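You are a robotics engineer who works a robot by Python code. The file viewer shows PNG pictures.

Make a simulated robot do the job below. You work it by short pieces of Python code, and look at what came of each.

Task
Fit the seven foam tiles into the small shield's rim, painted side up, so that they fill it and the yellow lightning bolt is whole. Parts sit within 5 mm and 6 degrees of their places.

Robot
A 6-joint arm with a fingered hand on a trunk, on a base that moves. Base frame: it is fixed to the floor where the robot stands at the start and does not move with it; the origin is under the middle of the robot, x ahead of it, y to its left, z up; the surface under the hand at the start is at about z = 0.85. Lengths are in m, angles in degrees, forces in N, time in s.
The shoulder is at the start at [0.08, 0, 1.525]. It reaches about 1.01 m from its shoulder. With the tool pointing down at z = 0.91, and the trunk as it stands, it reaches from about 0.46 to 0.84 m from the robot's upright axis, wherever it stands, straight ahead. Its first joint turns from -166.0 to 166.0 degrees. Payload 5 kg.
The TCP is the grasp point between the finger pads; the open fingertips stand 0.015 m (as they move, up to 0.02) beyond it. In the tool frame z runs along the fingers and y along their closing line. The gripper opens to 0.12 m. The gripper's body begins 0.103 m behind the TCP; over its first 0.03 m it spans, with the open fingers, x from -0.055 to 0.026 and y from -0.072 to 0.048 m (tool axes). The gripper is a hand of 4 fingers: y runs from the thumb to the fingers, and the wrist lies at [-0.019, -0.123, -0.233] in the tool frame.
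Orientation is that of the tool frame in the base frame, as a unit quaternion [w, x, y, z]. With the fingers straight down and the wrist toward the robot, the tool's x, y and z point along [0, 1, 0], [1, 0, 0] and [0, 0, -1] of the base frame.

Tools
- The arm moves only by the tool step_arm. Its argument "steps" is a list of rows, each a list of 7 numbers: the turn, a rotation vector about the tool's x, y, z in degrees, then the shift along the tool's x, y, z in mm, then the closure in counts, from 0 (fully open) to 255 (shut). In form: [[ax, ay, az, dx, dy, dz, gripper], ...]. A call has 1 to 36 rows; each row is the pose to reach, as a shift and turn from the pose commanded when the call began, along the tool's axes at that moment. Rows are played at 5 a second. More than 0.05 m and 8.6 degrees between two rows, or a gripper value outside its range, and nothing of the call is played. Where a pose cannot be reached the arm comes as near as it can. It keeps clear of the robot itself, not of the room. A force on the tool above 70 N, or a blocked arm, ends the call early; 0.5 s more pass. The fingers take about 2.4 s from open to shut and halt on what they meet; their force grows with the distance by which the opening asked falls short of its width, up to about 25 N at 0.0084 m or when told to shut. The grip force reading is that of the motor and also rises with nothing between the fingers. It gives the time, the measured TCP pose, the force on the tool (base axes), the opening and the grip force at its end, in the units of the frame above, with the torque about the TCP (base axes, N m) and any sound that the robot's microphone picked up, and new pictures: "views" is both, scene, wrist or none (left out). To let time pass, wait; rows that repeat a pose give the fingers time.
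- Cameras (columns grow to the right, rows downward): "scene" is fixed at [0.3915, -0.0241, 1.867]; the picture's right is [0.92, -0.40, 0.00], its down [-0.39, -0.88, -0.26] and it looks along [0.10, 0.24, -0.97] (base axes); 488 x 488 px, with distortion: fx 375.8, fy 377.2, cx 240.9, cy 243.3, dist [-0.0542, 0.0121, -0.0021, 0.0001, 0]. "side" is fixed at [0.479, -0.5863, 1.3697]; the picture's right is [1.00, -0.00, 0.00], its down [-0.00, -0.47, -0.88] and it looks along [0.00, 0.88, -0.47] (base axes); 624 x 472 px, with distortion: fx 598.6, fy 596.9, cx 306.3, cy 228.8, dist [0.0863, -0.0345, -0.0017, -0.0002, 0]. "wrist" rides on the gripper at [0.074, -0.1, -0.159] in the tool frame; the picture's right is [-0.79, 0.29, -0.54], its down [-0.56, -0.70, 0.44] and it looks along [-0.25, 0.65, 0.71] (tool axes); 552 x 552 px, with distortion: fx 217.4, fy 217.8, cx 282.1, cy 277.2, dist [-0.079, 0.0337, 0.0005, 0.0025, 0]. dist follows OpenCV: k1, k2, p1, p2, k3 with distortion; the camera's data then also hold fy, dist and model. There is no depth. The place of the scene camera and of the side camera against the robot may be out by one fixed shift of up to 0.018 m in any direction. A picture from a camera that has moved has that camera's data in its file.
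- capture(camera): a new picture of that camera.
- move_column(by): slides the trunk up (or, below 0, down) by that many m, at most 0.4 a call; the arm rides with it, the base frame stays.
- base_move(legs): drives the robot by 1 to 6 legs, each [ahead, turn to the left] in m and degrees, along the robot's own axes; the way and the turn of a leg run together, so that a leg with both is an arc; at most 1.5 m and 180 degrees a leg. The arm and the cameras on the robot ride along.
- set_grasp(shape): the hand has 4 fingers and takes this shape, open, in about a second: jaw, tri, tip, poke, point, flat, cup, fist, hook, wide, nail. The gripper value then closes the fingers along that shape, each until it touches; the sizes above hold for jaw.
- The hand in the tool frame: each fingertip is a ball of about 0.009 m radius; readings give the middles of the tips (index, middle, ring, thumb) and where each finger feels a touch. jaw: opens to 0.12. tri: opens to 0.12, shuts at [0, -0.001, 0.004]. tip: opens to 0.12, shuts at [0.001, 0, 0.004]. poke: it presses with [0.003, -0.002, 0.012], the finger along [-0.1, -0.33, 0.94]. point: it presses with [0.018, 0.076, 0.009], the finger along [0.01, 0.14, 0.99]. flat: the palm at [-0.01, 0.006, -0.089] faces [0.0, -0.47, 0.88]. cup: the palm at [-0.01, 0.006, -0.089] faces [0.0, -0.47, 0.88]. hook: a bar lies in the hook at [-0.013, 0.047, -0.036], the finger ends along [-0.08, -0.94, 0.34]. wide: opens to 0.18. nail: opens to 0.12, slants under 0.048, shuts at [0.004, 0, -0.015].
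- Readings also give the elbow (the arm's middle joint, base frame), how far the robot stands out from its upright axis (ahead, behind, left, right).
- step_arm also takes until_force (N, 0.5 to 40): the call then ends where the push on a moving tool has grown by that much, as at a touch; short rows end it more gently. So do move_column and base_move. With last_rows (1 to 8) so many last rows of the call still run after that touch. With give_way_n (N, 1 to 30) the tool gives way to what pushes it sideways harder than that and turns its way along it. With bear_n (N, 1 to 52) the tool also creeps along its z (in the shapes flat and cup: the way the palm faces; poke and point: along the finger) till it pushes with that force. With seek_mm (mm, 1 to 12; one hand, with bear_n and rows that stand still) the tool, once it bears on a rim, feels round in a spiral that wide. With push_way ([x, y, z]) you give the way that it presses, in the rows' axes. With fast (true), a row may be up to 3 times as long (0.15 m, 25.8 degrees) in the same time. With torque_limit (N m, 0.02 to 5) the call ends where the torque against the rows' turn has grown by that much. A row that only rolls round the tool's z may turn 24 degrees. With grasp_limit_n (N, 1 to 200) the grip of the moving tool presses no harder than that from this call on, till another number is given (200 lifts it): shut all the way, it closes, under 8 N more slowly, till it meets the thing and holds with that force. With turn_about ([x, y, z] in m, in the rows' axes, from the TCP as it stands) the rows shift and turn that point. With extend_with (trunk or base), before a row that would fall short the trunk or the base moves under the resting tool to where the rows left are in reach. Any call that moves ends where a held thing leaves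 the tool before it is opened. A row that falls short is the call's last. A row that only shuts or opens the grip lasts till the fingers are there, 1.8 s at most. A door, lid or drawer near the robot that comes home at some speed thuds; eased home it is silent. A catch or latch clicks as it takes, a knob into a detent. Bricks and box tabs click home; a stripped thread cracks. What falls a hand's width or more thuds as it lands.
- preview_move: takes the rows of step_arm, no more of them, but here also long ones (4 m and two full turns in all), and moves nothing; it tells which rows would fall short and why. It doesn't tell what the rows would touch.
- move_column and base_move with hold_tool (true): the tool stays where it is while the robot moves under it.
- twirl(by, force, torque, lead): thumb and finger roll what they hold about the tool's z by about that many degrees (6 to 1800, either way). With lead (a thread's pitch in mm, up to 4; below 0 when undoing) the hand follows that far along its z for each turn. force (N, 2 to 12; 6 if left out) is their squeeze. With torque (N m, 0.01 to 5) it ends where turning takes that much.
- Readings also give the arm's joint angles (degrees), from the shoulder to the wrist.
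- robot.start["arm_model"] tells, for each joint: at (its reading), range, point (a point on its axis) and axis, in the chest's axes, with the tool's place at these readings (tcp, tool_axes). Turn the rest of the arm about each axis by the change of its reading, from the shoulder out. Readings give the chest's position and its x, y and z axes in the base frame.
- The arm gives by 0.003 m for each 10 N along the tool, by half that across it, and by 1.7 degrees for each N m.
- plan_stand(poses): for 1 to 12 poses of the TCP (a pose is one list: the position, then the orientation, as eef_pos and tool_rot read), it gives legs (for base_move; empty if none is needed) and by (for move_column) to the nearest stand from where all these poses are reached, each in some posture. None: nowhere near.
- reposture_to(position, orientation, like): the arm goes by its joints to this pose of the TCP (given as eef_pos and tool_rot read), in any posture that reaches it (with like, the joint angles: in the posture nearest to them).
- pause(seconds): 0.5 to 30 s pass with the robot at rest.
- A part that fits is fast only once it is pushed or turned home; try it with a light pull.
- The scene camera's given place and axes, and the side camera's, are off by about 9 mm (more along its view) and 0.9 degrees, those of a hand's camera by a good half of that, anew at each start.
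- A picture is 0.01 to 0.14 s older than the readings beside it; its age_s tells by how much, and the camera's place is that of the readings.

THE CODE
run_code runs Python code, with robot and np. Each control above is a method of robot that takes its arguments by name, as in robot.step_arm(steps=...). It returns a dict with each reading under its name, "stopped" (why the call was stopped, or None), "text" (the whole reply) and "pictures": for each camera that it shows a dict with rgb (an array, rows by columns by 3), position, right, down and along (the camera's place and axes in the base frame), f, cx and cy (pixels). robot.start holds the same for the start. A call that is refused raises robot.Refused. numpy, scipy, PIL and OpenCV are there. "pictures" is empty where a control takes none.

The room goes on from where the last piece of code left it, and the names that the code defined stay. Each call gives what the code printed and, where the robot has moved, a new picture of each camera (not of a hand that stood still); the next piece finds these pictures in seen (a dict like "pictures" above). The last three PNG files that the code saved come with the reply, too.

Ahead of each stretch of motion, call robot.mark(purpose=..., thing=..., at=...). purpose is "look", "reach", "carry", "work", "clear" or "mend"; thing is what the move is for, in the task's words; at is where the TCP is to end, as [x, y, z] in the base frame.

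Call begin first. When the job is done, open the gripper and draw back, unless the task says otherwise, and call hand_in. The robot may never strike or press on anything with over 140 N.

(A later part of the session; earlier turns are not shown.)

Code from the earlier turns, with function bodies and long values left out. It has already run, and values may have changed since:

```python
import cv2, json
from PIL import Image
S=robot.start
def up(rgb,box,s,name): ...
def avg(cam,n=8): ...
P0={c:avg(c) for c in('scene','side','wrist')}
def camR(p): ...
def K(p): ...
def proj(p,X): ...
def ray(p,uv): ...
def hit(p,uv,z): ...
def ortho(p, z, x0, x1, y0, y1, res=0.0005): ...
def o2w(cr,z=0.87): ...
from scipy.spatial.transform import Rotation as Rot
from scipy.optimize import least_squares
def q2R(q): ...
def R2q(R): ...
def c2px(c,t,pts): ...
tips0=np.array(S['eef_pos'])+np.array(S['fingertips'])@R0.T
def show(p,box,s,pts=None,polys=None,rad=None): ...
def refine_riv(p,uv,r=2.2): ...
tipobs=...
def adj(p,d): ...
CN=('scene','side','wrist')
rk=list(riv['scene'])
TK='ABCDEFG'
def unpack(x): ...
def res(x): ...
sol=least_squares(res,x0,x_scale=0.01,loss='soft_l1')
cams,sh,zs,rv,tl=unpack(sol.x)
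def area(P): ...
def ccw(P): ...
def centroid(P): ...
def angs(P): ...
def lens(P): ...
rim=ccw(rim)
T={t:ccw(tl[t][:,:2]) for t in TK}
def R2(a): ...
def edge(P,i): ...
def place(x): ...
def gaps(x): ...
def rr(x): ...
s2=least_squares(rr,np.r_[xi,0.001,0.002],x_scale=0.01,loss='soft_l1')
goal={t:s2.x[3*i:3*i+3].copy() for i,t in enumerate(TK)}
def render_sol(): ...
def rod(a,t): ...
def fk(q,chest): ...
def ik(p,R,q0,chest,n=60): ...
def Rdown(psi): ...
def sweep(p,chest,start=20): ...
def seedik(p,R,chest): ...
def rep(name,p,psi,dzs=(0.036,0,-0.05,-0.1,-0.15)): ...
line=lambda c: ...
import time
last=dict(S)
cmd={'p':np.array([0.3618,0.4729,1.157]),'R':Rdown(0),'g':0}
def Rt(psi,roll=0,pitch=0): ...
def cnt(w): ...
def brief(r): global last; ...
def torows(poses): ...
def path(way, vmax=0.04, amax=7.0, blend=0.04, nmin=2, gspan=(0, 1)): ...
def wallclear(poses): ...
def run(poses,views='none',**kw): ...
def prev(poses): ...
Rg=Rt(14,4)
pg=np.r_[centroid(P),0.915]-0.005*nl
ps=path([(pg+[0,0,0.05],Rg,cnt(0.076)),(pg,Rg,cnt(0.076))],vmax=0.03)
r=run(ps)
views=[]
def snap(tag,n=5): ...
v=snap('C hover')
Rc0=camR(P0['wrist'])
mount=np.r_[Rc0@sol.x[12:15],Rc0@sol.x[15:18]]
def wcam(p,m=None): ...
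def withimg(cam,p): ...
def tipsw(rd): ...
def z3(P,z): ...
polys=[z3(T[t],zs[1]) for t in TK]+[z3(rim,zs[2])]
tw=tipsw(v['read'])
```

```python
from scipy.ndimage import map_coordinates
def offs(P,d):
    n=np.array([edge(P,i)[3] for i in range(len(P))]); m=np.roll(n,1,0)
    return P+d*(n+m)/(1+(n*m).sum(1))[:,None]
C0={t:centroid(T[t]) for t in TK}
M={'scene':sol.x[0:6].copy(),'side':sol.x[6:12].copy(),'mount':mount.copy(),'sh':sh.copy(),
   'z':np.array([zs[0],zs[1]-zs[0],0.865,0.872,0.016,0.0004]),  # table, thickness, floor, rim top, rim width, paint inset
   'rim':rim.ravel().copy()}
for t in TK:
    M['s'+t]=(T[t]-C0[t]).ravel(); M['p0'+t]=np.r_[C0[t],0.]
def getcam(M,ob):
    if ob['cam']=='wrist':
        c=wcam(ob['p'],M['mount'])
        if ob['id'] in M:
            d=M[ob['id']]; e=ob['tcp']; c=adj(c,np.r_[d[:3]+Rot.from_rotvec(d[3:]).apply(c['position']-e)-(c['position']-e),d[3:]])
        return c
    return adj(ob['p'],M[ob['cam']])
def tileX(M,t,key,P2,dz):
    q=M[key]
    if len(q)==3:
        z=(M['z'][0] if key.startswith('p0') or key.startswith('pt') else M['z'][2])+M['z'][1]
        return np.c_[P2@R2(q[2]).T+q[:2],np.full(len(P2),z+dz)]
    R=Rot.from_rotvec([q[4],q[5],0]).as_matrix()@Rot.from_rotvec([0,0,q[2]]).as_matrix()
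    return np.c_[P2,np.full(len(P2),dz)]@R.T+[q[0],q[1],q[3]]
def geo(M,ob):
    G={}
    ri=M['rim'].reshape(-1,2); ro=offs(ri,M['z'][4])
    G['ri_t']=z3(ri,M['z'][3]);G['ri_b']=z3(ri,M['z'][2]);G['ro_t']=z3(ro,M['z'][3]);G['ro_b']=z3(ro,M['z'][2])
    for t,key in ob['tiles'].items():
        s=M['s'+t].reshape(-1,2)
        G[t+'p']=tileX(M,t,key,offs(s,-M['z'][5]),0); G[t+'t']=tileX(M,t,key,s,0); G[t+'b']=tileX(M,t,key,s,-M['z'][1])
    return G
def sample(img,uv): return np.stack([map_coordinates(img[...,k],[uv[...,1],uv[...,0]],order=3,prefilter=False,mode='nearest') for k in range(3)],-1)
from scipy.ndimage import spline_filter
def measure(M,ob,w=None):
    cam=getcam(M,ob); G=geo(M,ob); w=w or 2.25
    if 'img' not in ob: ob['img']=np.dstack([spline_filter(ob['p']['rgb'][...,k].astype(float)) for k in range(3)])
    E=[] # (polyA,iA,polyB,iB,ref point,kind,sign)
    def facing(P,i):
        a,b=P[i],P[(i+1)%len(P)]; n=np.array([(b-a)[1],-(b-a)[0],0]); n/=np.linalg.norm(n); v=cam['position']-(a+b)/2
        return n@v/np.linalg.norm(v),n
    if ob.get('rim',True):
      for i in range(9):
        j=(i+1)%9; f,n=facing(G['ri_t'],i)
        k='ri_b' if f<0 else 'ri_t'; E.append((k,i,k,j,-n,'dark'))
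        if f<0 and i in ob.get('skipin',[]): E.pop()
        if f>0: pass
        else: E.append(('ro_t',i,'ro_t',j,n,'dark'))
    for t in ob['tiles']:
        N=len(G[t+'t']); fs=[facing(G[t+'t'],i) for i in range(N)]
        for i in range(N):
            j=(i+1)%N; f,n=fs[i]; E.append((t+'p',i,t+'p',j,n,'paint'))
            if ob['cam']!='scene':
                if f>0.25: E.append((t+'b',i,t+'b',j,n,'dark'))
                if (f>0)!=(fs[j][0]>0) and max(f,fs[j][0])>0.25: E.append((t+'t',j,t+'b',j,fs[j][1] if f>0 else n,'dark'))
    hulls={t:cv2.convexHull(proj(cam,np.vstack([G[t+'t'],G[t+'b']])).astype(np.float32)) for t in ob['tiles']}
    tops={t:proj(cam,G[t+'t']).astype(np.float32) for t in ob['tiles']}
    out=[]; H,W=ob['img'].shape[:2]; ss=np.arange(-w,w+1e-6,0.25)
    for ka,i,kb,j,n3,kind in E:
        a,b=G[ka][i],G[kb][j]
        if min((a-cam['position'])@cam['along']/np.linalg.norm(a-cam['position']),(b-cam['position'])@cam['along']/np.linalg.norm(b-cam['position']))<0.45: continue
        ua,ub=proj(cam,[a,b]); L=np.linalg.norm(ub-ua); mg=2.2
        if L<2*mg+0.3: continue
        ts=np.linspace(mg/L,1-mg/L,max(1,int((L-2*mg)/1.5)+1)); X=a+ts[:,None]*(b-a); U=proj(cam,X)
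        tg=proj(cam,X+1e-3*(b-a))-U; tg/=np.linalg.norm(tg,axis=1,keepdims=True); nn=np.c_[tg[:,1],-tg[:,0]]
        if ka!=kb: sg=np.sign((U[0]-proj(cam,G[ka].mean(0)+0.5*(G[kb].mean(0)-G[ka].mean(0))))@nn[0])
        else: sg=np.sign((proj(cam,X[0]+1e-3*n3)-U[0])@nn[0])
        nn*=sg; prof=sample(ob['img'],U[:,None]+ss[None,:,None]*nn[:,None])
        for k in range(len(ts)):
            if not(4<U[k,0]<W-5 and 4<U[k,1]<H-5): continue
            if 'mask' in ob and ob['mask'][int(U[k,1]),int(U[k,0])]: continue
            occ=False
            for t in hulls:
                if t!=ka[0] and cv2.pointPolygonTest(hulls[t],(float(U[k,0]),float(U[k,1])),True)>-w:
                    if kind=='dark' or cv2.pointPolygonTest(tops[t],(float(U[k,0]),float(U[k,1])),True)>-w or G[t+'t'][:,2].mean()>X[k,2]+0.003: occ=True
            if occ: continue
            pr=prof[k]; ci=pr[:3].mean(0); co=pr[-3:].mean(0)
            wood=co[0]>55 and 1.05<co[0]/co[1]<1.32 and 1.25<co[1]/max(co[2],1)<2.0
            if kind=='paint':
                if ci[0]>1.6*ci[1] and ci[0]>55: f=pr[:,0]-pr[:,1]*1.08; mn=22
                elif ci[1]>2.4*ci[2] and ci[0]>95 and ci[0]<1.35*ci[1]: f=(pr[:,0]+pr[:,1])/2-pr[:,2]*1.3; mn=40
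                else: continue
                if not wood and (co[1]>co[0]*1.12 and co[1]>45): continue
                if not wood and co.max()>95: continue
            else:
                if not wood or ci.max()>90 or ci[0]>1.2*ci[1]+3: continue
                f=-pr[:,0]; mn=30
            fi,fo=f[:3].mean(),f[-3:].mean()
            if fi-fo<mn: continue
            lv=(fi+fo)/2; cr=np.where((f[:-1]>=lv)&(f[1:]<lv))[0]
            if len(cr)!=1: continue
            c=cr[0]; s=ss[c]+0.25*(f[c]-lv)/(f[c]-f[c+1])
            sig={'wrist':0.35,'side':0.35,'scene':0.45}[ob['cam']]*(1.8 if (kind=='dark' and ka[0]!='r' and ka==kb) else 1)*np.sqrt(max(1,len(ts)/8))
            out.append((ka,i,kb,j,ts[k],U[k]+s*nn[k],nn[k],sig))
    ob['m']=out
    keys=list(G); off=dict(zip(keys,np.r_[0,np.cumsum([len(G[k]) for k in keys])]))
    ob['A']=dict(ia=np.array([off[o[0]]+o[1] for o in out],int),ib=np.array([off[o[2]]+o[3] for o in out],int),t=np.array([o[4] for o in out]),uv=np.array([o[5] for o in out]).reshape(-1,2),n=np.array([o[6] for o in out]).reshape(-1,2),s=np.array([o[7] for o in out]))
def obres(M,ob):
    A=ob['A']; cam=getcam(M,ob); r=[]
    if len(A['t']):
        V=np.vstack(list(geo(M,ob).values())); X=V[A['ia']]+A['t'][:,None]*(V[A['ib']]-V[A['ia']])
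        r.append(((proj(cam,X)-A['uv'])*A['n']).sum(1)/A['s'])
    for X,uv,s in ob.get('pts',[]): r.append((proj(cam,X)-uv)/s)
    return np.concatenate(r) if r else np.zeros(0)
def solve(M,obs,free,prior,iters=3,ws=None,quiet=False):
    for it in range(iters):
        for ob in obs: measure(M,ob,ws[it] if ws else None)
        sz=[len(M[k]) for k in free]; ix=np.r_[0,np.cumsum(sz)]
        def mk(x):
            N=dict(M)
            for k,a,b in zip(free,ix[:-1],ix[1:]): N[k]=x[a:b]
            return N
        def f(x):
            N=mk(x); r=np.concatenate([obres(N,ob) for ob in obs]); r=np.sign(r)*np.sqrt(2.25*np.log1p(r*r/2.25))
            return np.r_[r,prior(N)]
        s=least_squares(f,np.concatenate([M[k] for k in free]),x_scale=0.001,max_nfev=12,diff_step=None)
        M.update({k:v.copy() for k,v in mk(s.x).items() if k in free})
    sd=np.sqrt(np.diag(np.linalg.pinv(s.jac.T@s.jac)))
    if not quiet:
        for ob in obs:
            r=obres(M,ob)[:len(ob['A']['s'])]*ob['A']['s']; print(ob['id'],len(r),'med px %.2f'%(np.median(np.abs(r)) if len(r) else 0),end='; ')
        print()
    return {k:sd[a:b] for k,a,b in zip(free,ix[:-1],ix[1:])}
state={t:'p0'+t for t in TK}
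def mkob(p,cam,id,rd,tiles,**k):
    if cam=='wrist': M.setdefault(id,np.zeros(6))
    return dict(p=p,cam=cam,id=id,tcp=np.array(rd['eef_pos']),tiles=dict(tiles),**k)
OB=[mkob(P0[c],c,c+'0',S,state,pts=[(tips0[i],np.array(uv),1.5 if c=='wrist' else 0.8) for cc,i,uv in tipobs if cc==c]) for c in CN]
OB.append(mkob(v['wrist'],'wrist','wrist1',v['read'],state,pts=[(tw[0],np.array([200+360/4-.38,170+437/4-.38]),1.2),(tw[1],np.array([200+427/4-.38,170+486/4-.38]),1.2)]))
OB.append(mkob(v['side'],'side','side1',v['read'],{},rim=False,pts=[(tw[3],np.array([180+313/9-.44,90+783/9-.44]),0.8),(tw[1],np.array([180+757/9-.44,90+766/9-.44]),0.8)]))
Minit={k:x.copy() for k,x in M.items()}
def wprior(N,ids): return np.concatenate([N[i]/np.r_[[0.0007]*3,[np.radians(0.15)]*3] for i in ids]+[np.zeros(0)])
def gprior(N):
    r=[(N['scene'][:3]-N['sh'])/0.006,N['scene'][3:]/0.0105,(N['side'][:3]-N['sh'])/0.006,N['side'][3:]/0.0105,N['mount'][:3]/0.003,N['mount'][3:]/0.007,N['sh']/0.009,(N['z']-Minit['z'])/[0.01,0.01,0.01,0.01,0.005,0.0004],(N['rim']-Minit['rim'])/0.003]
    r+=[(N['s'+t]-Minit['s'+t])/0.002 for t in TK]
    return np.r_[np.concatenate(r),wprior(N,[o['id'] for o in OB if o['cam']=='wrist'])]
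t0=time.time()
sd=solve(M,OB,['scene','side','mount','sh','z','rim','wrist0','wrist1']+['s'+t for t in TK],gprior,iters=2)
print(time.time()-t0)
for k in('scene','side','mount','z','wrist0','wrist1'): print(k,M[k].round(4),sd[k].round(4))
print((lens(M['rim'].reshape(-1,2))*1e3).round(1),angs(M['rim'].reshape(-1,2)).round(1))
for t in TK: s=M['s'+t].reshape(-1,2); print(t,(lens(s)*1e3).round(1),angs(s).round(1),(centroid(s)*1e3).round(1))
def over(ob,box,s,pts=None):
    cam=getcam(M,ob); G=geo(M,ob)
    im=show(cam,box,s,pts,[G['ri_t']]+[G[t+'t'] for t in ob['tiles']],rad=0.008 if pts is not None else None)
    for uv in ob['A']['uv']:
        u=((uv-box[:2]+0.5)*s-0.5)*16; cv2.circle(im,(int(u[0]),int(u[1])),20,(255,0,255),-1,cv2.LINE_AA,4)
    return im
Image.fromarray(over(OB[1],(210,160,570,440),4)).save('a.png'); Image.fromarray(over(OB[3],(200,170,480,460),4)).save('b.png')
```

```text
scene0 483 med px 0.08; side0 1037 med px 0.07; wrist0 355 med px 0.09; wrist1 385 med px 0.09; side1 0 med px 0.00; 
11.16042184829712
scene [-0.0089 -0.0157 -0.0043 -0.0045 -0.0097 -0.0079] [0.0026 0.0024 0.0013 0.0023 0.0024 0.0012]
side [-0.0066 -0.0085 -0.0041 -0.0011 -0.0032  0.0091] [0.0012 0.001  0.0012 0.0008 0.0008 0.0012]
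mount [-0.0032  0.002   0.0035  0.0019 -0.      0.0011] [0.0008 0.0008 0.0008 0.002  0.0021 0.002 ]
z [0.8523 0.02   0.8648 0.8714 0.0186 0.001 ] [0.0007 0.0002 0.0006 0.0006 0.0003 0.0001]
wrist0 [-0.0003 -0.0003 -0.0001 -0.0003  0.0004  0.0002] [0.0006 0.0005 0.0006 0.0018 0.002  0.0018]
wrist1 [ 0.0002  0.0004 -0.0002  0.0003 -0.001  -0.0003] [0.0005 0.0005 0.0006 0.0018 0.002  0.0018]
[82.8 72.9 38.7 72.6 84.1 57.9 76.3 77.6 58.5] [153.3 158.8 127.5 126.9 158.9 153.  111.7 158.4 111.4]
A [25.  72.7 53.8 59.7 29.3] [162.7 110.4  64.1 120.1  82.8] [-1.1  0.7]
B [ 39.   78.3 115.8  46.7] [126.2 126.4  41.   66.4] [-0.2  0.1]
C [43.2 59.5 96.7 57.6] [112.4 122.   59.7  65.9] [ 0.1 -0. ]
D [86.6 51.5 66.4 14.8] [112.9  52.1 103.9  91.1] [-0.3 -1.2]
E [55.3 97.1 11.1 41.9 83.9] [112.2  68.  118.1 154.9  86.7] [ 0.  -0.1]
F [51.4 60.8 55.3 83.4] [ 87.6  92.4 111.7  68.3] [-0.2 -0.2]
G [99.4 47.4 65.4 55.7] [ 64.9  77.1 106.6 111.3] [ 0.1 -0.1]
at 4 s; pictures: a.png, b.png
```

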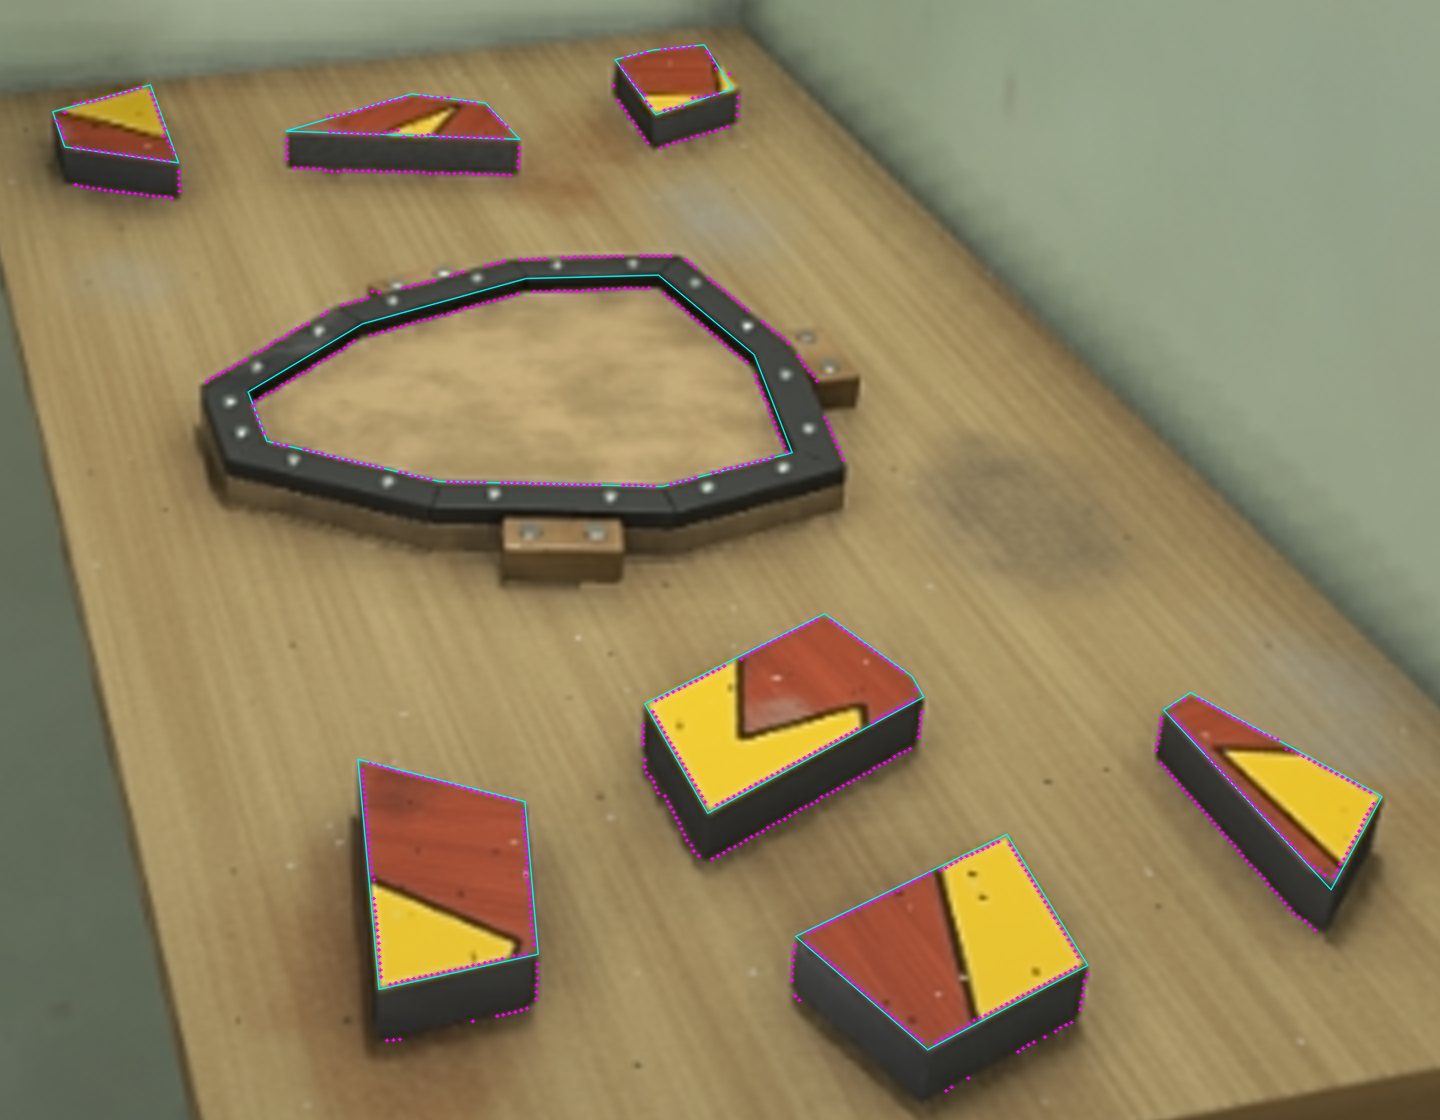

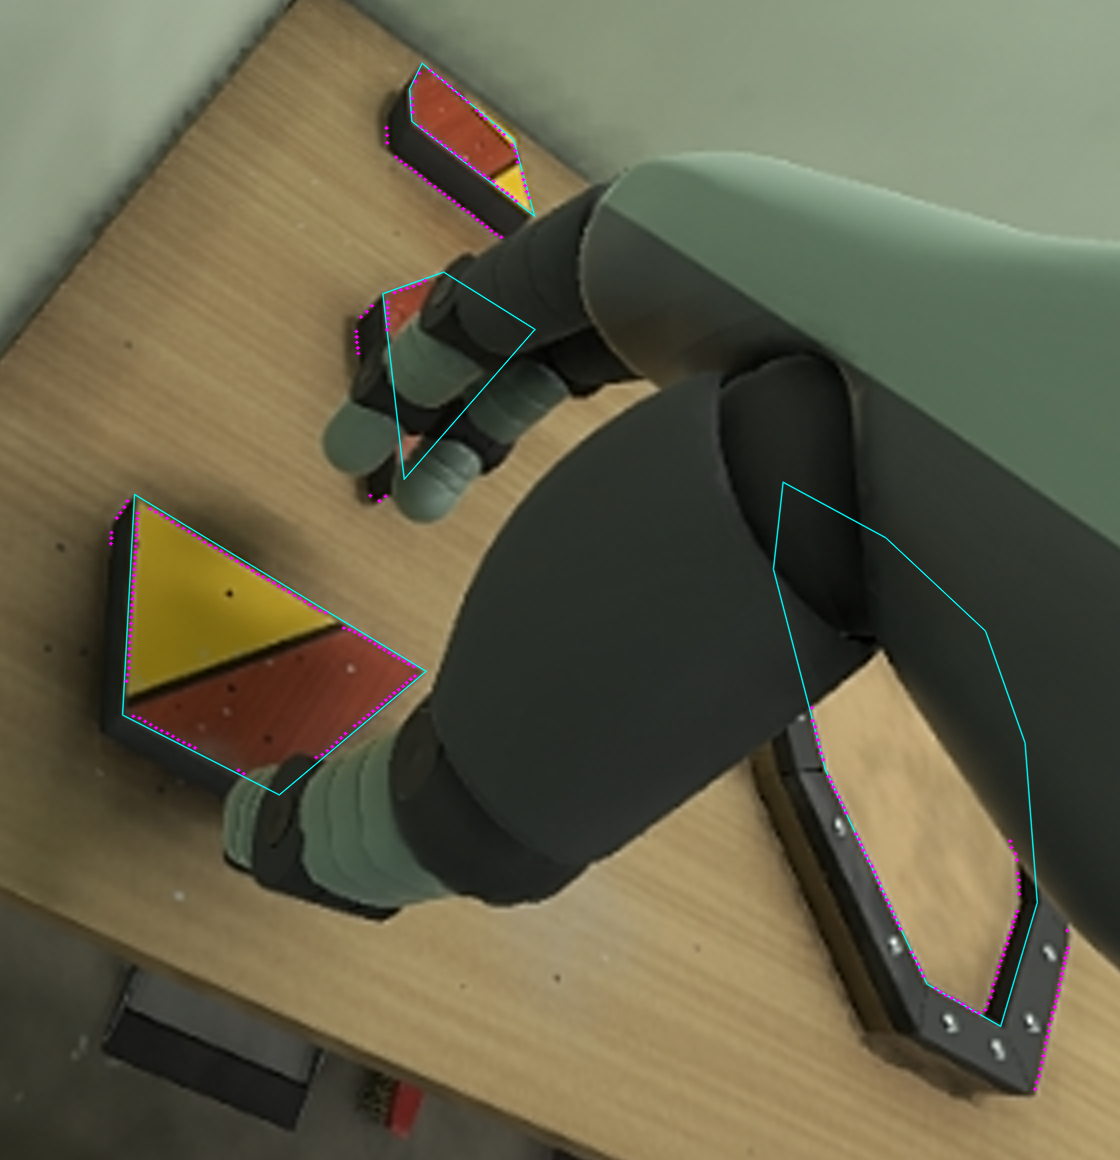

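```python
TL={'A':['r1','+L1','+X1','-L2','r0'],'B':['r2','r3','-L1','r1'],'C':['+L1','r4','-L2','-X1'],'D':['r6','-X3','+L3','r5'],'E':['-X2','+L2','r4','r5','-L3'],'F':['r0','+L2','+X2','-L3'],'G':['+L3','+X3','r7','r8']}
Gc={t:goal[t][:2].copy() for t in TK}; SC=np.array([0.525,0.245])
Q=place(s2.x)
def lineof(t,i,flip):
    a,b,d,n=edge(Q[t],i); n=n*flip; return [np.arctan2(n[1],n[0]),((a+b)/2-SC)@n+flip*0.0015]
l1,l2,l3=lineof('B',2,1),lineof('C',2,1),lineof('E',4,1)
x1,x2,x3=lineof('C',3,1),lineof('E',0,1),lineof('D',1,1)
M['puz']=np.array(l1+l2+l3+x1+x2+x3+[0.0012,0.0012])
_sc={}
def shapes(M):
    key=M['puz'].tobytes()+M['rim'].tobytes()
    if key in _sc: return _sc[key]
    pz=M['puz']; ri=M['rim'].reshape(-1,2); L={}
    for j in range(9):
        a,b,d,n=edge(ri,j); L['r%d'%j]=(n,(a-SC)@n-pz[12])
    for k,nm in enumerate(['L1','L2','L3','X1','X2','X3']):
        n=np.array([np.cos(pz[2*k]),np.sin(pz[2*k])]); L['-'+nm]=(n,pz[2*k+1]-pz[13]); L['+'+nm]=(-n,-pz[2*k+1]-pz[13])
    out={}
    for t in TK:
        ls=[L[k] for k in TL[t]]
        out[t]=np.array([np.linalg.solve([ls[i-1][0],ls[i][0]],[ls[i-1][1],ls[i][1]]) for i in range(len(ls))])+SC-Gc[t]
    if len(_sc)>300: _sc.clear()
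    _sc[key]=out; return out
def geo(M,ob):
    G={}; SH=shapes(M)
    ri=M['rim'].reshape(-1,2); ro=offs(ri,M['z'][4])
    G['ri_t']=z3(ri,M['z'][3]);G['ri_b']=z3(ri,M['z'][2]);G['ro_t']=z3(ro,M['z'][3]);G['ro_b']=z3(ro,M['z'][2])
    for t,key in ob['tiles'].items():
        s=SH[t]; n=len(s); X=tileX(M,t,key,np.vstack([offs(s,-M['z'][5]),s]),0)
        G[t+'p']=X[:n]; G[t+'t']=X[n:]; G[t+'b']=tileX(M,t,key,s,-M['z'][1])
    return G
def offs(P,d):
    e=np.roll(P,-1,0)-P; n=np.c_[e[:,1],-e[:,0]]/np.linalg.norm(e,axis=1)[:,None]; m=np.roll(n,1,0)
    return P+d*(n+m)/(1+(n*m).sum(1))[:,None]
for t in TK: M['p0'+t]=np.r_[C0[t],-goal[t][2]]
M['bias']=np.zeros(15)
_measure0=measure
def measure(M,ob,w=None):
    _measure0(M,ob,w); A=ob['A']
    if len(A['t'])==0: A['cl']=np.zeros(0,int); return
    ci=sample(ob['img'],A['uv']-2*A['n']); co=sample(ob['img'],A['uv']+2*A['n'])
    paint=np.array([o[0].endswith('p') for o in ob['m']])
    cl=np.where(paint,1+(ci[:,0]<1.5*ci[:,1])*2+(co[:,0]<1.1*co[:,1]+3),0)
    A['cl']=cl+5*CN.index(ob['cam'])
def obres(M,ob):
    A=ob['A']; cam=getcam(M,ob); r=[]
    if len(A['t']):
        V=np.vstack(list(geo(M,ob).values())); X=V[A['ia']]+A['t'][:,None]*(V[A['ib']]-V[A['ia']])
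        r.append((((proj(cam,X)-A['uv'])*A['n']).sum(1)+M['bias'][A['cl']])/A['s'])
    for X,uv,s in ob.get('pts',[]): r.append((proj(cam,X)-uv)/s)
    return np.concatenate(r) if r else np.zeros(0)
def gprior(N):
    ri=N['rim'].reshape(-1,2); ln=lens(ri); an=angs(ri); pz=N['puz']
    r=[(N['scene'][:3]-N['sh'])/0.006,N['scene'][3:]/0.0105,(N['side'][:3]-N['sh'])/0.006,N['side'][3:]/0.0105,N['mount'][:3]/0.003,N['mount'][3:]/0.007,N['sh']/0.009,(N['z']-Minit['z'])/[0.01,0.01,0.01,0.01,0.005,0.0004],N['bias']/0.1,
       (ln[[0,1,8,7]]-ln[[4,3,5,6]])/0.0003,(an[[0,1,2,8]]-an[[5,4,3,6]])/0.2,[(pz[0]-pz[2])/0.01,(pz[2]-pz[4])/0.01]]
    return np.r_[np.concatenate(r),wprior(N,[o['id'] for o in OB if o['cam']=='wrist'])]
t0=time.time()
sd=solve(M,OB,['scene','side','mount','sh','z','rim','puz','bias','wrist0','wrist1']+['p0'+t for t in TK],gprior,iters=3)
print(time.time()-t0)
for k in('scene','side','mount','z','puz','bias'): print(k,M[k].round(4),sd[k].round(4))
print(np.degrees(M['puz'][0:12:2]).round(2))
print((lens(M['rim'].reshape(-1,2))*1e3).round(1),angs(M['rim'].reshape(-1,2)).round(1))
for t in TK: s=shapes(M)[t]; print(t,(lens(s)*1e3).round(1),angs(s).round(1),M['p0'+t][:2].round(4),np.degrees(M['p0'+t][2]).round(1))
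Image.fromarray(over(OB[1],(210,160,570,440),4)).save('a.png'); Image.fromarray(over(OB[2],(140,220,420,430),5)).save('b.png')
```

```text
scene0 488 med px 0.08; side0 1034 med px 0.08; wrist0 356 med px 0.10; wrist1 381 med px 0.09; side1 0 med px 0.00; 
13.844435453414917
scene [-0.0075 -0.0172 -0.0025 -0.0043 -0.0094 -0.0058] [0.0033 0.003  0.0026 0.0024 0.0026 0.004 ]
side [-0.004  -0.0105 -0.004  -0.0006 -0.003   0.0114] [0.0043 0.0034 0.0014 0.0008 0.0008 0.004 ]
mount [-0.0032  0.0024  0.003   0.0033 -0.0005 -0.0002] [0.0009 0.001  0.001  0.0028 0.0026 0.0032]
z [0.8521 0.0201 0.8644 0.8712 0.0183 0.001 ] [0.0009 0.0002 0.0009 0.0008 0.0004 0.0001]
puz [ 4.8720e-01 -6.0200e-02  4.9760e-01 -6.1000e-03  4.9930e-01  4.7600e-02
  2.4878e+00  1.6200e-02  1.6880e+00  1.0300e-02  2.3093e+00 -3.6000e-02
  7.0000e-04  1.1000e-03] [0.0066 0.0013 0.0059 0.0012 0.0055 0.0013 0.0084 0.0011 0.0085 0.0012
 0.0103 0.0013 0.0005 0.0002]
bias [ 0.0618 -0.018   0.0082  0.0027  0.0082 -0.0038 -0.0395  0.0604 -0.011
  0.0124  0.0505 -0.0777  0.0348  0.0374 -0.0787] [0.0619 0.048  0.0857 0.0556 0.0962 0.0596 0.058  0.0626 0.0697 0.0636
 0.0613 0.0513 0.058  0.064  0.073 ]
[ 27.92  28.51  28.61 142.54  96.71 132.31]
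[82.8 73.1 39.2 73.1 82.8 59.3 77.  77.  59.3] [152.6 159.4 127.  127.  159.4 152.6 111.5 158.9 111.6]
A [23.9 71.6 57.  59.  29.4] [159.4 113.7  65.4 114.   87.5] [0.6146 0.5616] -16.0
B [ 38.5  80.4 118.   46.4] [127.  127.   39.7  66.3] [0.483  0.5061] -121.7
C [43.  60.8 96.9 57. ] [114.6 119.7  59.7  66. ] [0.3291 0.4928] -14.8
D [87.3 52.  66.4 14.2] [111.5  51.7 103.7  93. ] [0.7492 0.004 ] -167.6
E [55.6 96.7 11.1 42.3 83.8] [111.9  68.2 120.3 152.6  87. ] [0.6009 0.034 ] 98.6
F [51.5 60.6 55.6 83.5] [ 87.6  92.5 111.8  68.1] [ 0.6339 -0.0721] 94.0
G [99.9 47.9 65.1 55.7] [ 65.   76.3 107.1 111.6] [ 0.4872 -0.0466] -24.1
at 4 s; pictures: a.png, b.png
```

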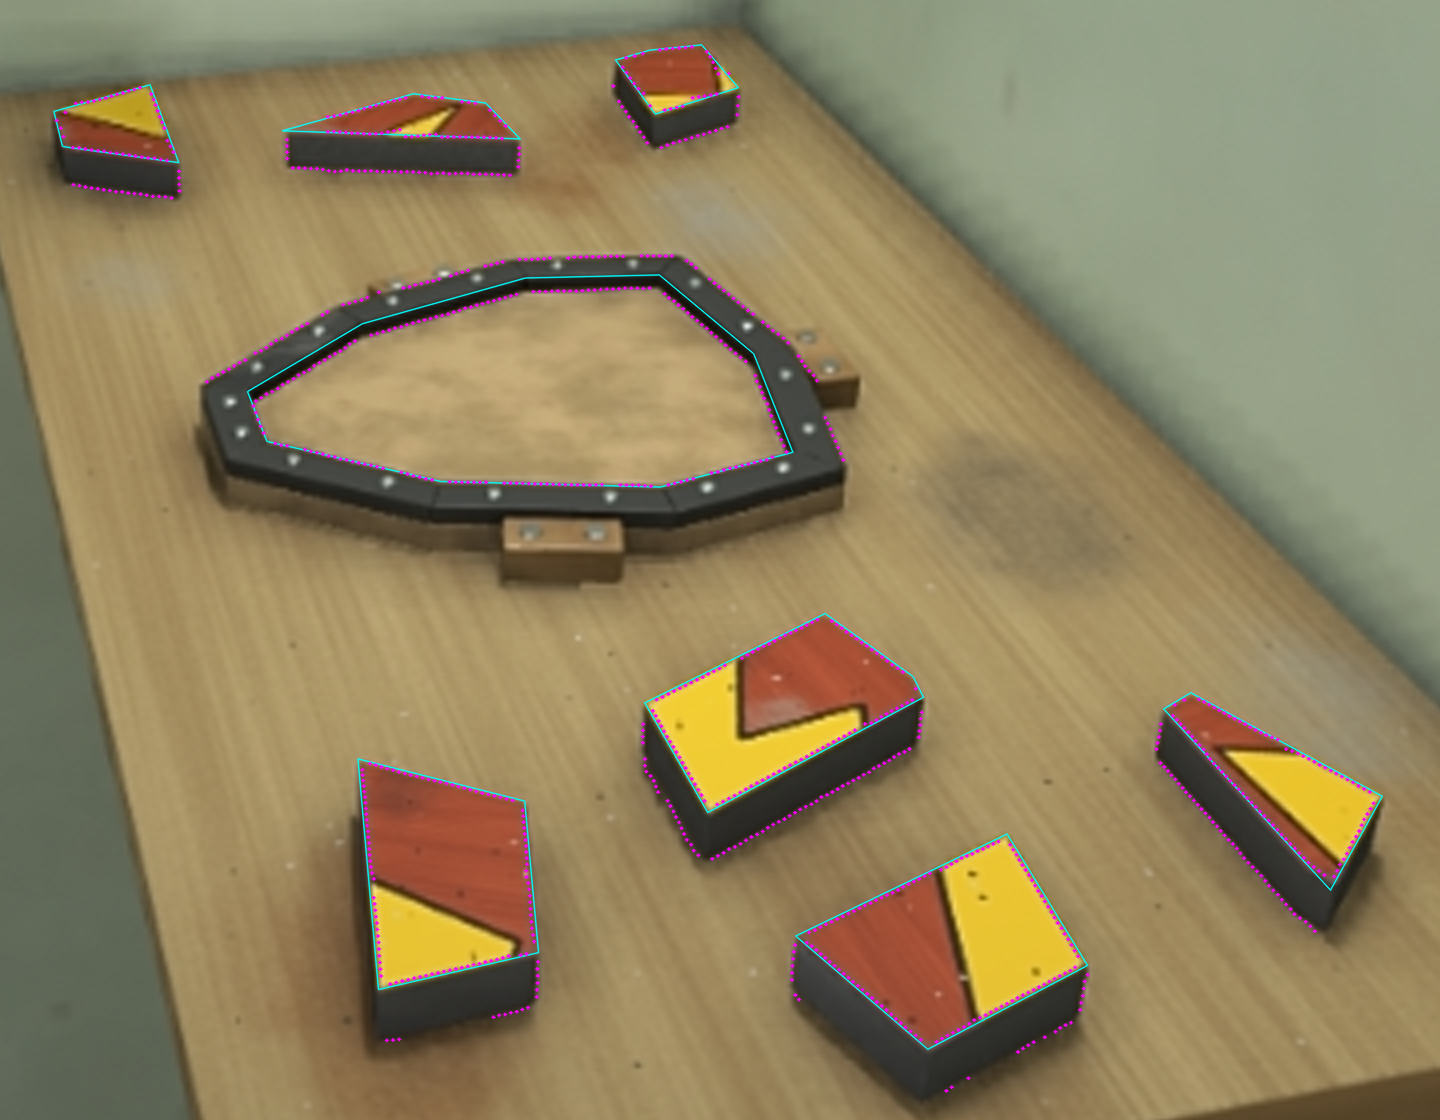

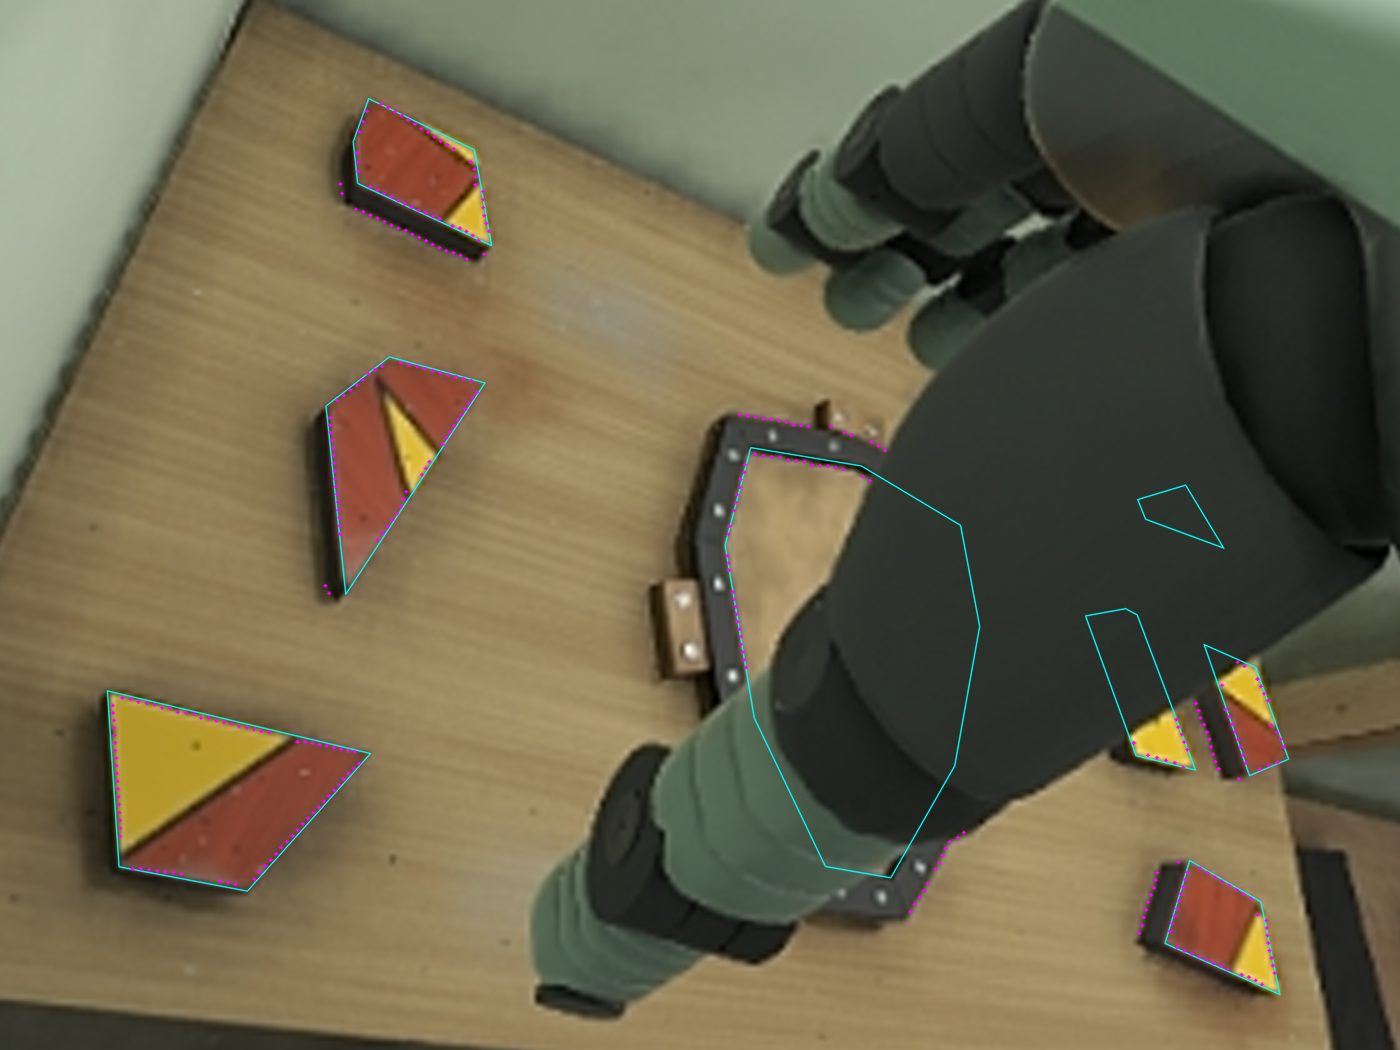

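```python
def est(ob):
    # tool pose in the model's frame for a wrist observation
    d=M[ob['id']]; return np.array(ob['rd']['eef_pos'])+d[:3],Rot.from_rotvec(d[3:]).as_matrix()@q2R(ob['rd']['tool_rot'])
OB[3]['rd']=v['read']
def tocmd(ob,p,R):
    pe,Re=est(ob); return cmd['p']+(p-pe),R@Re.T@cmd['R']
def poly(t,q=None):
    q=M[state[t]] if q is None else q; return shapes(M)[t]@R2(q[2]).T+q[:2]
def grip_across(t,ifin,ith,shift=0.0,q=None):
    P=poly(t,q); a,b,d,n=edge(P,ifin); c=centroid(P); x=np.array([-n[1],n[0]]); c=c+shift*x
    a2,b2,d2,n2=edge(P,ith); s1=(a-c)@n; s2_=((a2-c)@n2)/(n@n2); mid=c+n*(s1+s2_)/2
    print('width %.1f'%((s1-s2_)*1e3),'finger edge x',(np.array([(a-mid)@x,(b-mid)@x])*1e3).round(1),'thumb edge x',(np.array([(a2-mid)@x,(b2-mid)@x])*1e3).round(1))
    return mid,np.degrees(np.arctan2(n[1],n[0])),s1-s2_
mid,psi,wd=grip_across('C',2,0,-0.004); print(mid,psi)
ztop=M['z'][0]+M['z'][1]
pt,Rr=tocmd(OB[3],np.r_[mid,ztop-0.0008],Rt(psi,4))
ps=path([(pt+[0,0,0.02],Rr,cnt(0.070)),(pt,Rr,cnt(0.066))],vmax=0.015,blend=0.01)
print(len(ps),wallclear(ps))
r=run(ps)
r=run([(pt,Rr,255)]*2,grasp_limit_n=6)
print(r['text'])
v=snap('C gripped')
```

```text
width 52.3 finger edge x [-46.   50.9] thumb edge x [ 27.7 -15.3]
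[0.32935867 0.48854577] 13.661500471484654
5 [0.015 0.283]
{'stopped': None, 'clock': 5.1, 'eef_pos': [0.329, 0.4892, 0.8723], 'tool_rot': [-0.028, 0.62, 0.784, 0.022], 'wrist_force': [0.0, 1.0, -0.2], 'opening': 0.0657, 'finger_force': 0.1, 'joint angles': [-72.0, 9.6, 0.0, 82.5, -30.9, -70.5, 64.9], 'trunk travel left (down, up)': [-0.804, 0.036]}
tips [[0.011, 0.042, 0.0056], [-0.0123, 0.0423, 0.0048], [-0.0334, -0.0082, -0.0649], [-0.0009, -0.0428, 0.0038]] {"joints allow a turn about the tool's z of": [90.0, -170.0]}
pos err [ 1.   0.7 -0.3] rot err [-0.13 -0.07 -0.04]
{'stopped': None, 'clock': 6.8, 'eef_pos': [0.3293, 0.4893, 0.8723], 'tool_rot': [-0.028, 0.62, 0.784, 0.022], 'wrist_force': [0.2, -0.3, -0.1], 'opening': 0.0481, 'finger_force': 5.5, 'joint angles': [-72.0, 9.6, 0.0, 82.4, -30.9, -70.5, 64.9], 'trunk travel left (down, up)': [-0.804, 0.036]}
tips [[0.0106, 0.0318, 0.0055], [-0.0112, 0.0332, 0.0034], [-0.0327, -0.0076, -0.0728], [-0.0002, -0.0362, 0.0036]] {'mean force': [-0.17, 0.19, 0.29], 'touch': [[0.0112, 0.0248, 0.0045], [-0.012, 0.0261, 0.0039], None, [-0.0004, -0.0286, 0.0044]], "joints allow a turn about the tool's z of": [90.0, -170.0]}
pos err [ 1.3  0.8 -0.3] rot err [-0.13 -0.07 -0.04]
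clock: 6.8
eef_pos: [0.3293, 0.4893, 0.8723]
tool_rot: [-0.028, 0.62, 0.784, 0.022]
wrist_force: [0.2, -0.3, -0.1]
mean force: [-0.17, 0.19, 0.29]
torque: [-0.01, 0.03, 0.02]
opening: 0.0481
finger_force: 5.5
shape: tri
fingertips: [[0.0106, 0.0318, 0.0055], [-0.0112, 0.0332, 0.0034], [-0.0327, -0.0076, -0.0728], [-0.0002, -0.0362, 0.0036]]
touch: [[0.0112, 0.0248, 0.0045], [-0.012, 0.0261, 0.0039], -, [-0.0004, -0.0286, 0.0044]]
joint angles: [-72.0, 9.6, 0.0, 82.4, -30.9, -70.5, 64.9]
elbow: [0.1133, 0.1006, 1.1265]
joints allow a turn about the tool's z of: [90.0, -170.0]
trunk travel left (down, up): [-0.804, 0.036]
robot x, y, heading: [0.0009, -0.0004, -0.2]
stands out: [0.41, 0.296, 0.537, 0.338]
chest position: [-0.0001, -0.0006, 1.5252]
chest axes: [[1.0, 0.0, 0.0], [0.0, 1.0, -0.0001], [0.0, 0.0001, 1.0]]
at 7 s; pictures: scene, wrist, side
```

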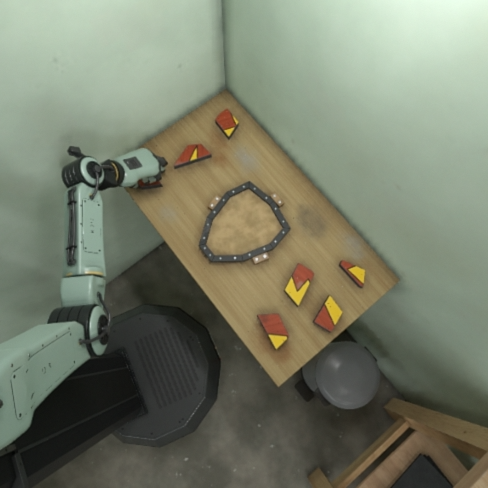

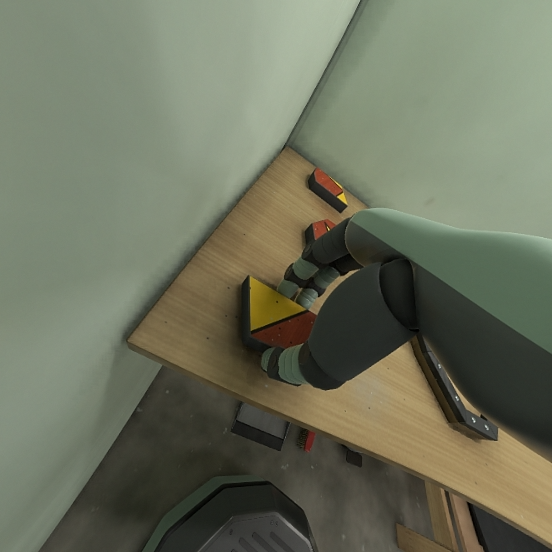

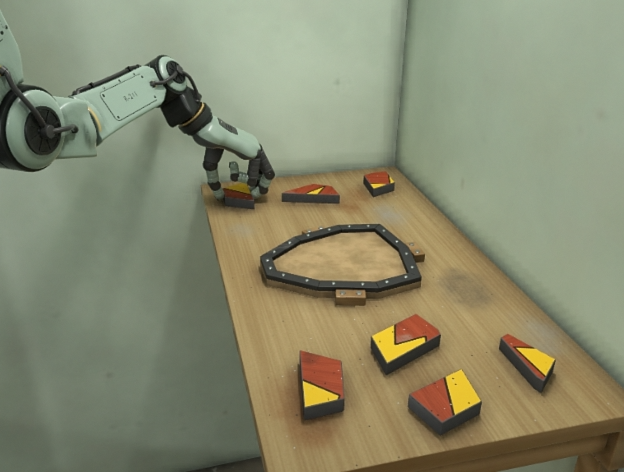

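```python
def pose6(q,z):
    return np.r_[q[:3],z,0,0]
def T_of(q):
    R=Rot.from_rotvec([q[4],q[5],0]).as_matrix()@Rot.from_rotvec([0,0,q[2]]).as_matrix(); return np.array([q[0],q[1],q[3]]),R
def q_of(p,R):
    z=R[:,2]; ax=np.cross([0,0,1],z); s=np.linalg.norm(ax); rvv=ax/max(s,1e-12)*np.arcsin(s)
    Rz=Rot.from_rotvec(rvv).as_matrix().T@R; return np.array([p[0],p[1],np.arctan2(Rz[1,0],Rz[0,0]),p[2],rvv[0],rvv[1]])
held={}
def fitview(v,t=None,q0=None,free3=(),ws=(4,3,2.25,2.25),sig=(0.003,0.003,0.06,0.002,0.04,0.04),cams_=('wrist','side','scene')):
    n=len(views); st=dict(state); free=['w%d'%n]
    if t:
        key='h%d'%n; M[key]=np.array(q0,float); st[t]=key; free.append(key)
    free+=[st[u] for u in free3]; q3={st[u]:M[st[u]].copy() for u in free3}
    obs=[mkob(v[c],c,'w%d'%n if c=='wrist' else c+str(n),v['read'],st,rd=None) if False else dict(mkob(v[c],c,'w%d'%n if c=='wrist' else c+str(n),v['read'],st),rd=v['read']) for c in cams_]
    def pr(N):
        r=[wprior(N,['w%d'%n])]
        if t: r.append((N[key]-q0)/np.array(sig))
        r+=[(N[k]-q3[k])/np.array([0.004,0.004,0.1]) for k in q3]
        return np.concatenate(r)
    sd=solve(M,obs,free,pr,iters=len(ws),ws=ws); v['obs']=obs
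    print('hand corr',(M['w%d'%n][:3]*1e3).round(1),np.degrees(M['w%d'%n][3:]).round(2))
    if t:
        q=M[key]; v['q']=q.copy(); pe,Re=est(obs[0]); p,R=T_of(q); held['t']=t; held['p']=Re.T@(p-pe); held['R']=Re.T@R
        print(t,'xy',q[:2].round(4),'yaw %.2f z %.4f tilt'%(np.degrees(q[2]),q[3]),np.degrees(q[4:]).round(2),'sd',(sd[key]*[1e3,1e3,57.3,1e3,57.3,57.3]).round(2))
        print(' in hand',(held['p']*1e3).round(1),np.degrees(Rot.from_matrix(held['R']@np.diag([1,-1,-1])).as_rotvec()).round(1))
        tp=pe+np.array(v['read']['fingertips'])[[0,1,3]]@Re.T; print(' tips in tile frame',(((tp-p)@R)*1e3).round(1).tolist())
    for u in free3: q=M[st[u]]; print(u,'off goal',((q[:2]-Gc[u])*1e3).round(1),'yaw %.2f'%np.degrees(q[2]),'sd',(sd[st[u]]*[1e3,1e3,57.3]).round(2))
    return obs
def boxat(ob,X,r):
    u=proj(getcam(M,ob),X); return np.array([int(u[0]-r),int(u[1]-r),int(u[0]-r)+2*r,int(u[1]-r)+2*r])
def look(obs,X,rw=100,rs=60):
    Image.fromarray(over(obs[0],boxat(obs[0],X,rw),1100//(2*rw))).save('a.png')
    Image.fromarray(over(obs[1],boxat(obs[1],X,rs),1100//(2*rs))).save('b.png')
obs=fitview(v,'C',pose6(M['p0C'],ztop)); look(obs,np.r_[M['p0C'][:2],ztop],70,50)
print(M['p0C'])
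```

```text
w2 229 med px 0.09; side2 1032 med px 0.08; scene2 452 med px 0.08; 
hand corr [-0.8  1.2  0.1] [ 0.07 -0.01 -0.04]
C xy [0.3273 0.4918] yaw -13.92 z 0.8723 tilt [-0.15 -0.75] sd [0.19 0.25 0.27 0.22 0.29 0.41]
 in hand [ 1.5 -0.8  0.2] [ -5.   -2.1 117.1]
 tips in tile frame [[24.6, 23.3, -4.9], [35.9, 4.5, -4.5], [-30.8, -17.5, -3.1]]
[ 0.32906379  0.4928306  -0.25915531]
at 7 s; pictures: a.png, b.png
```

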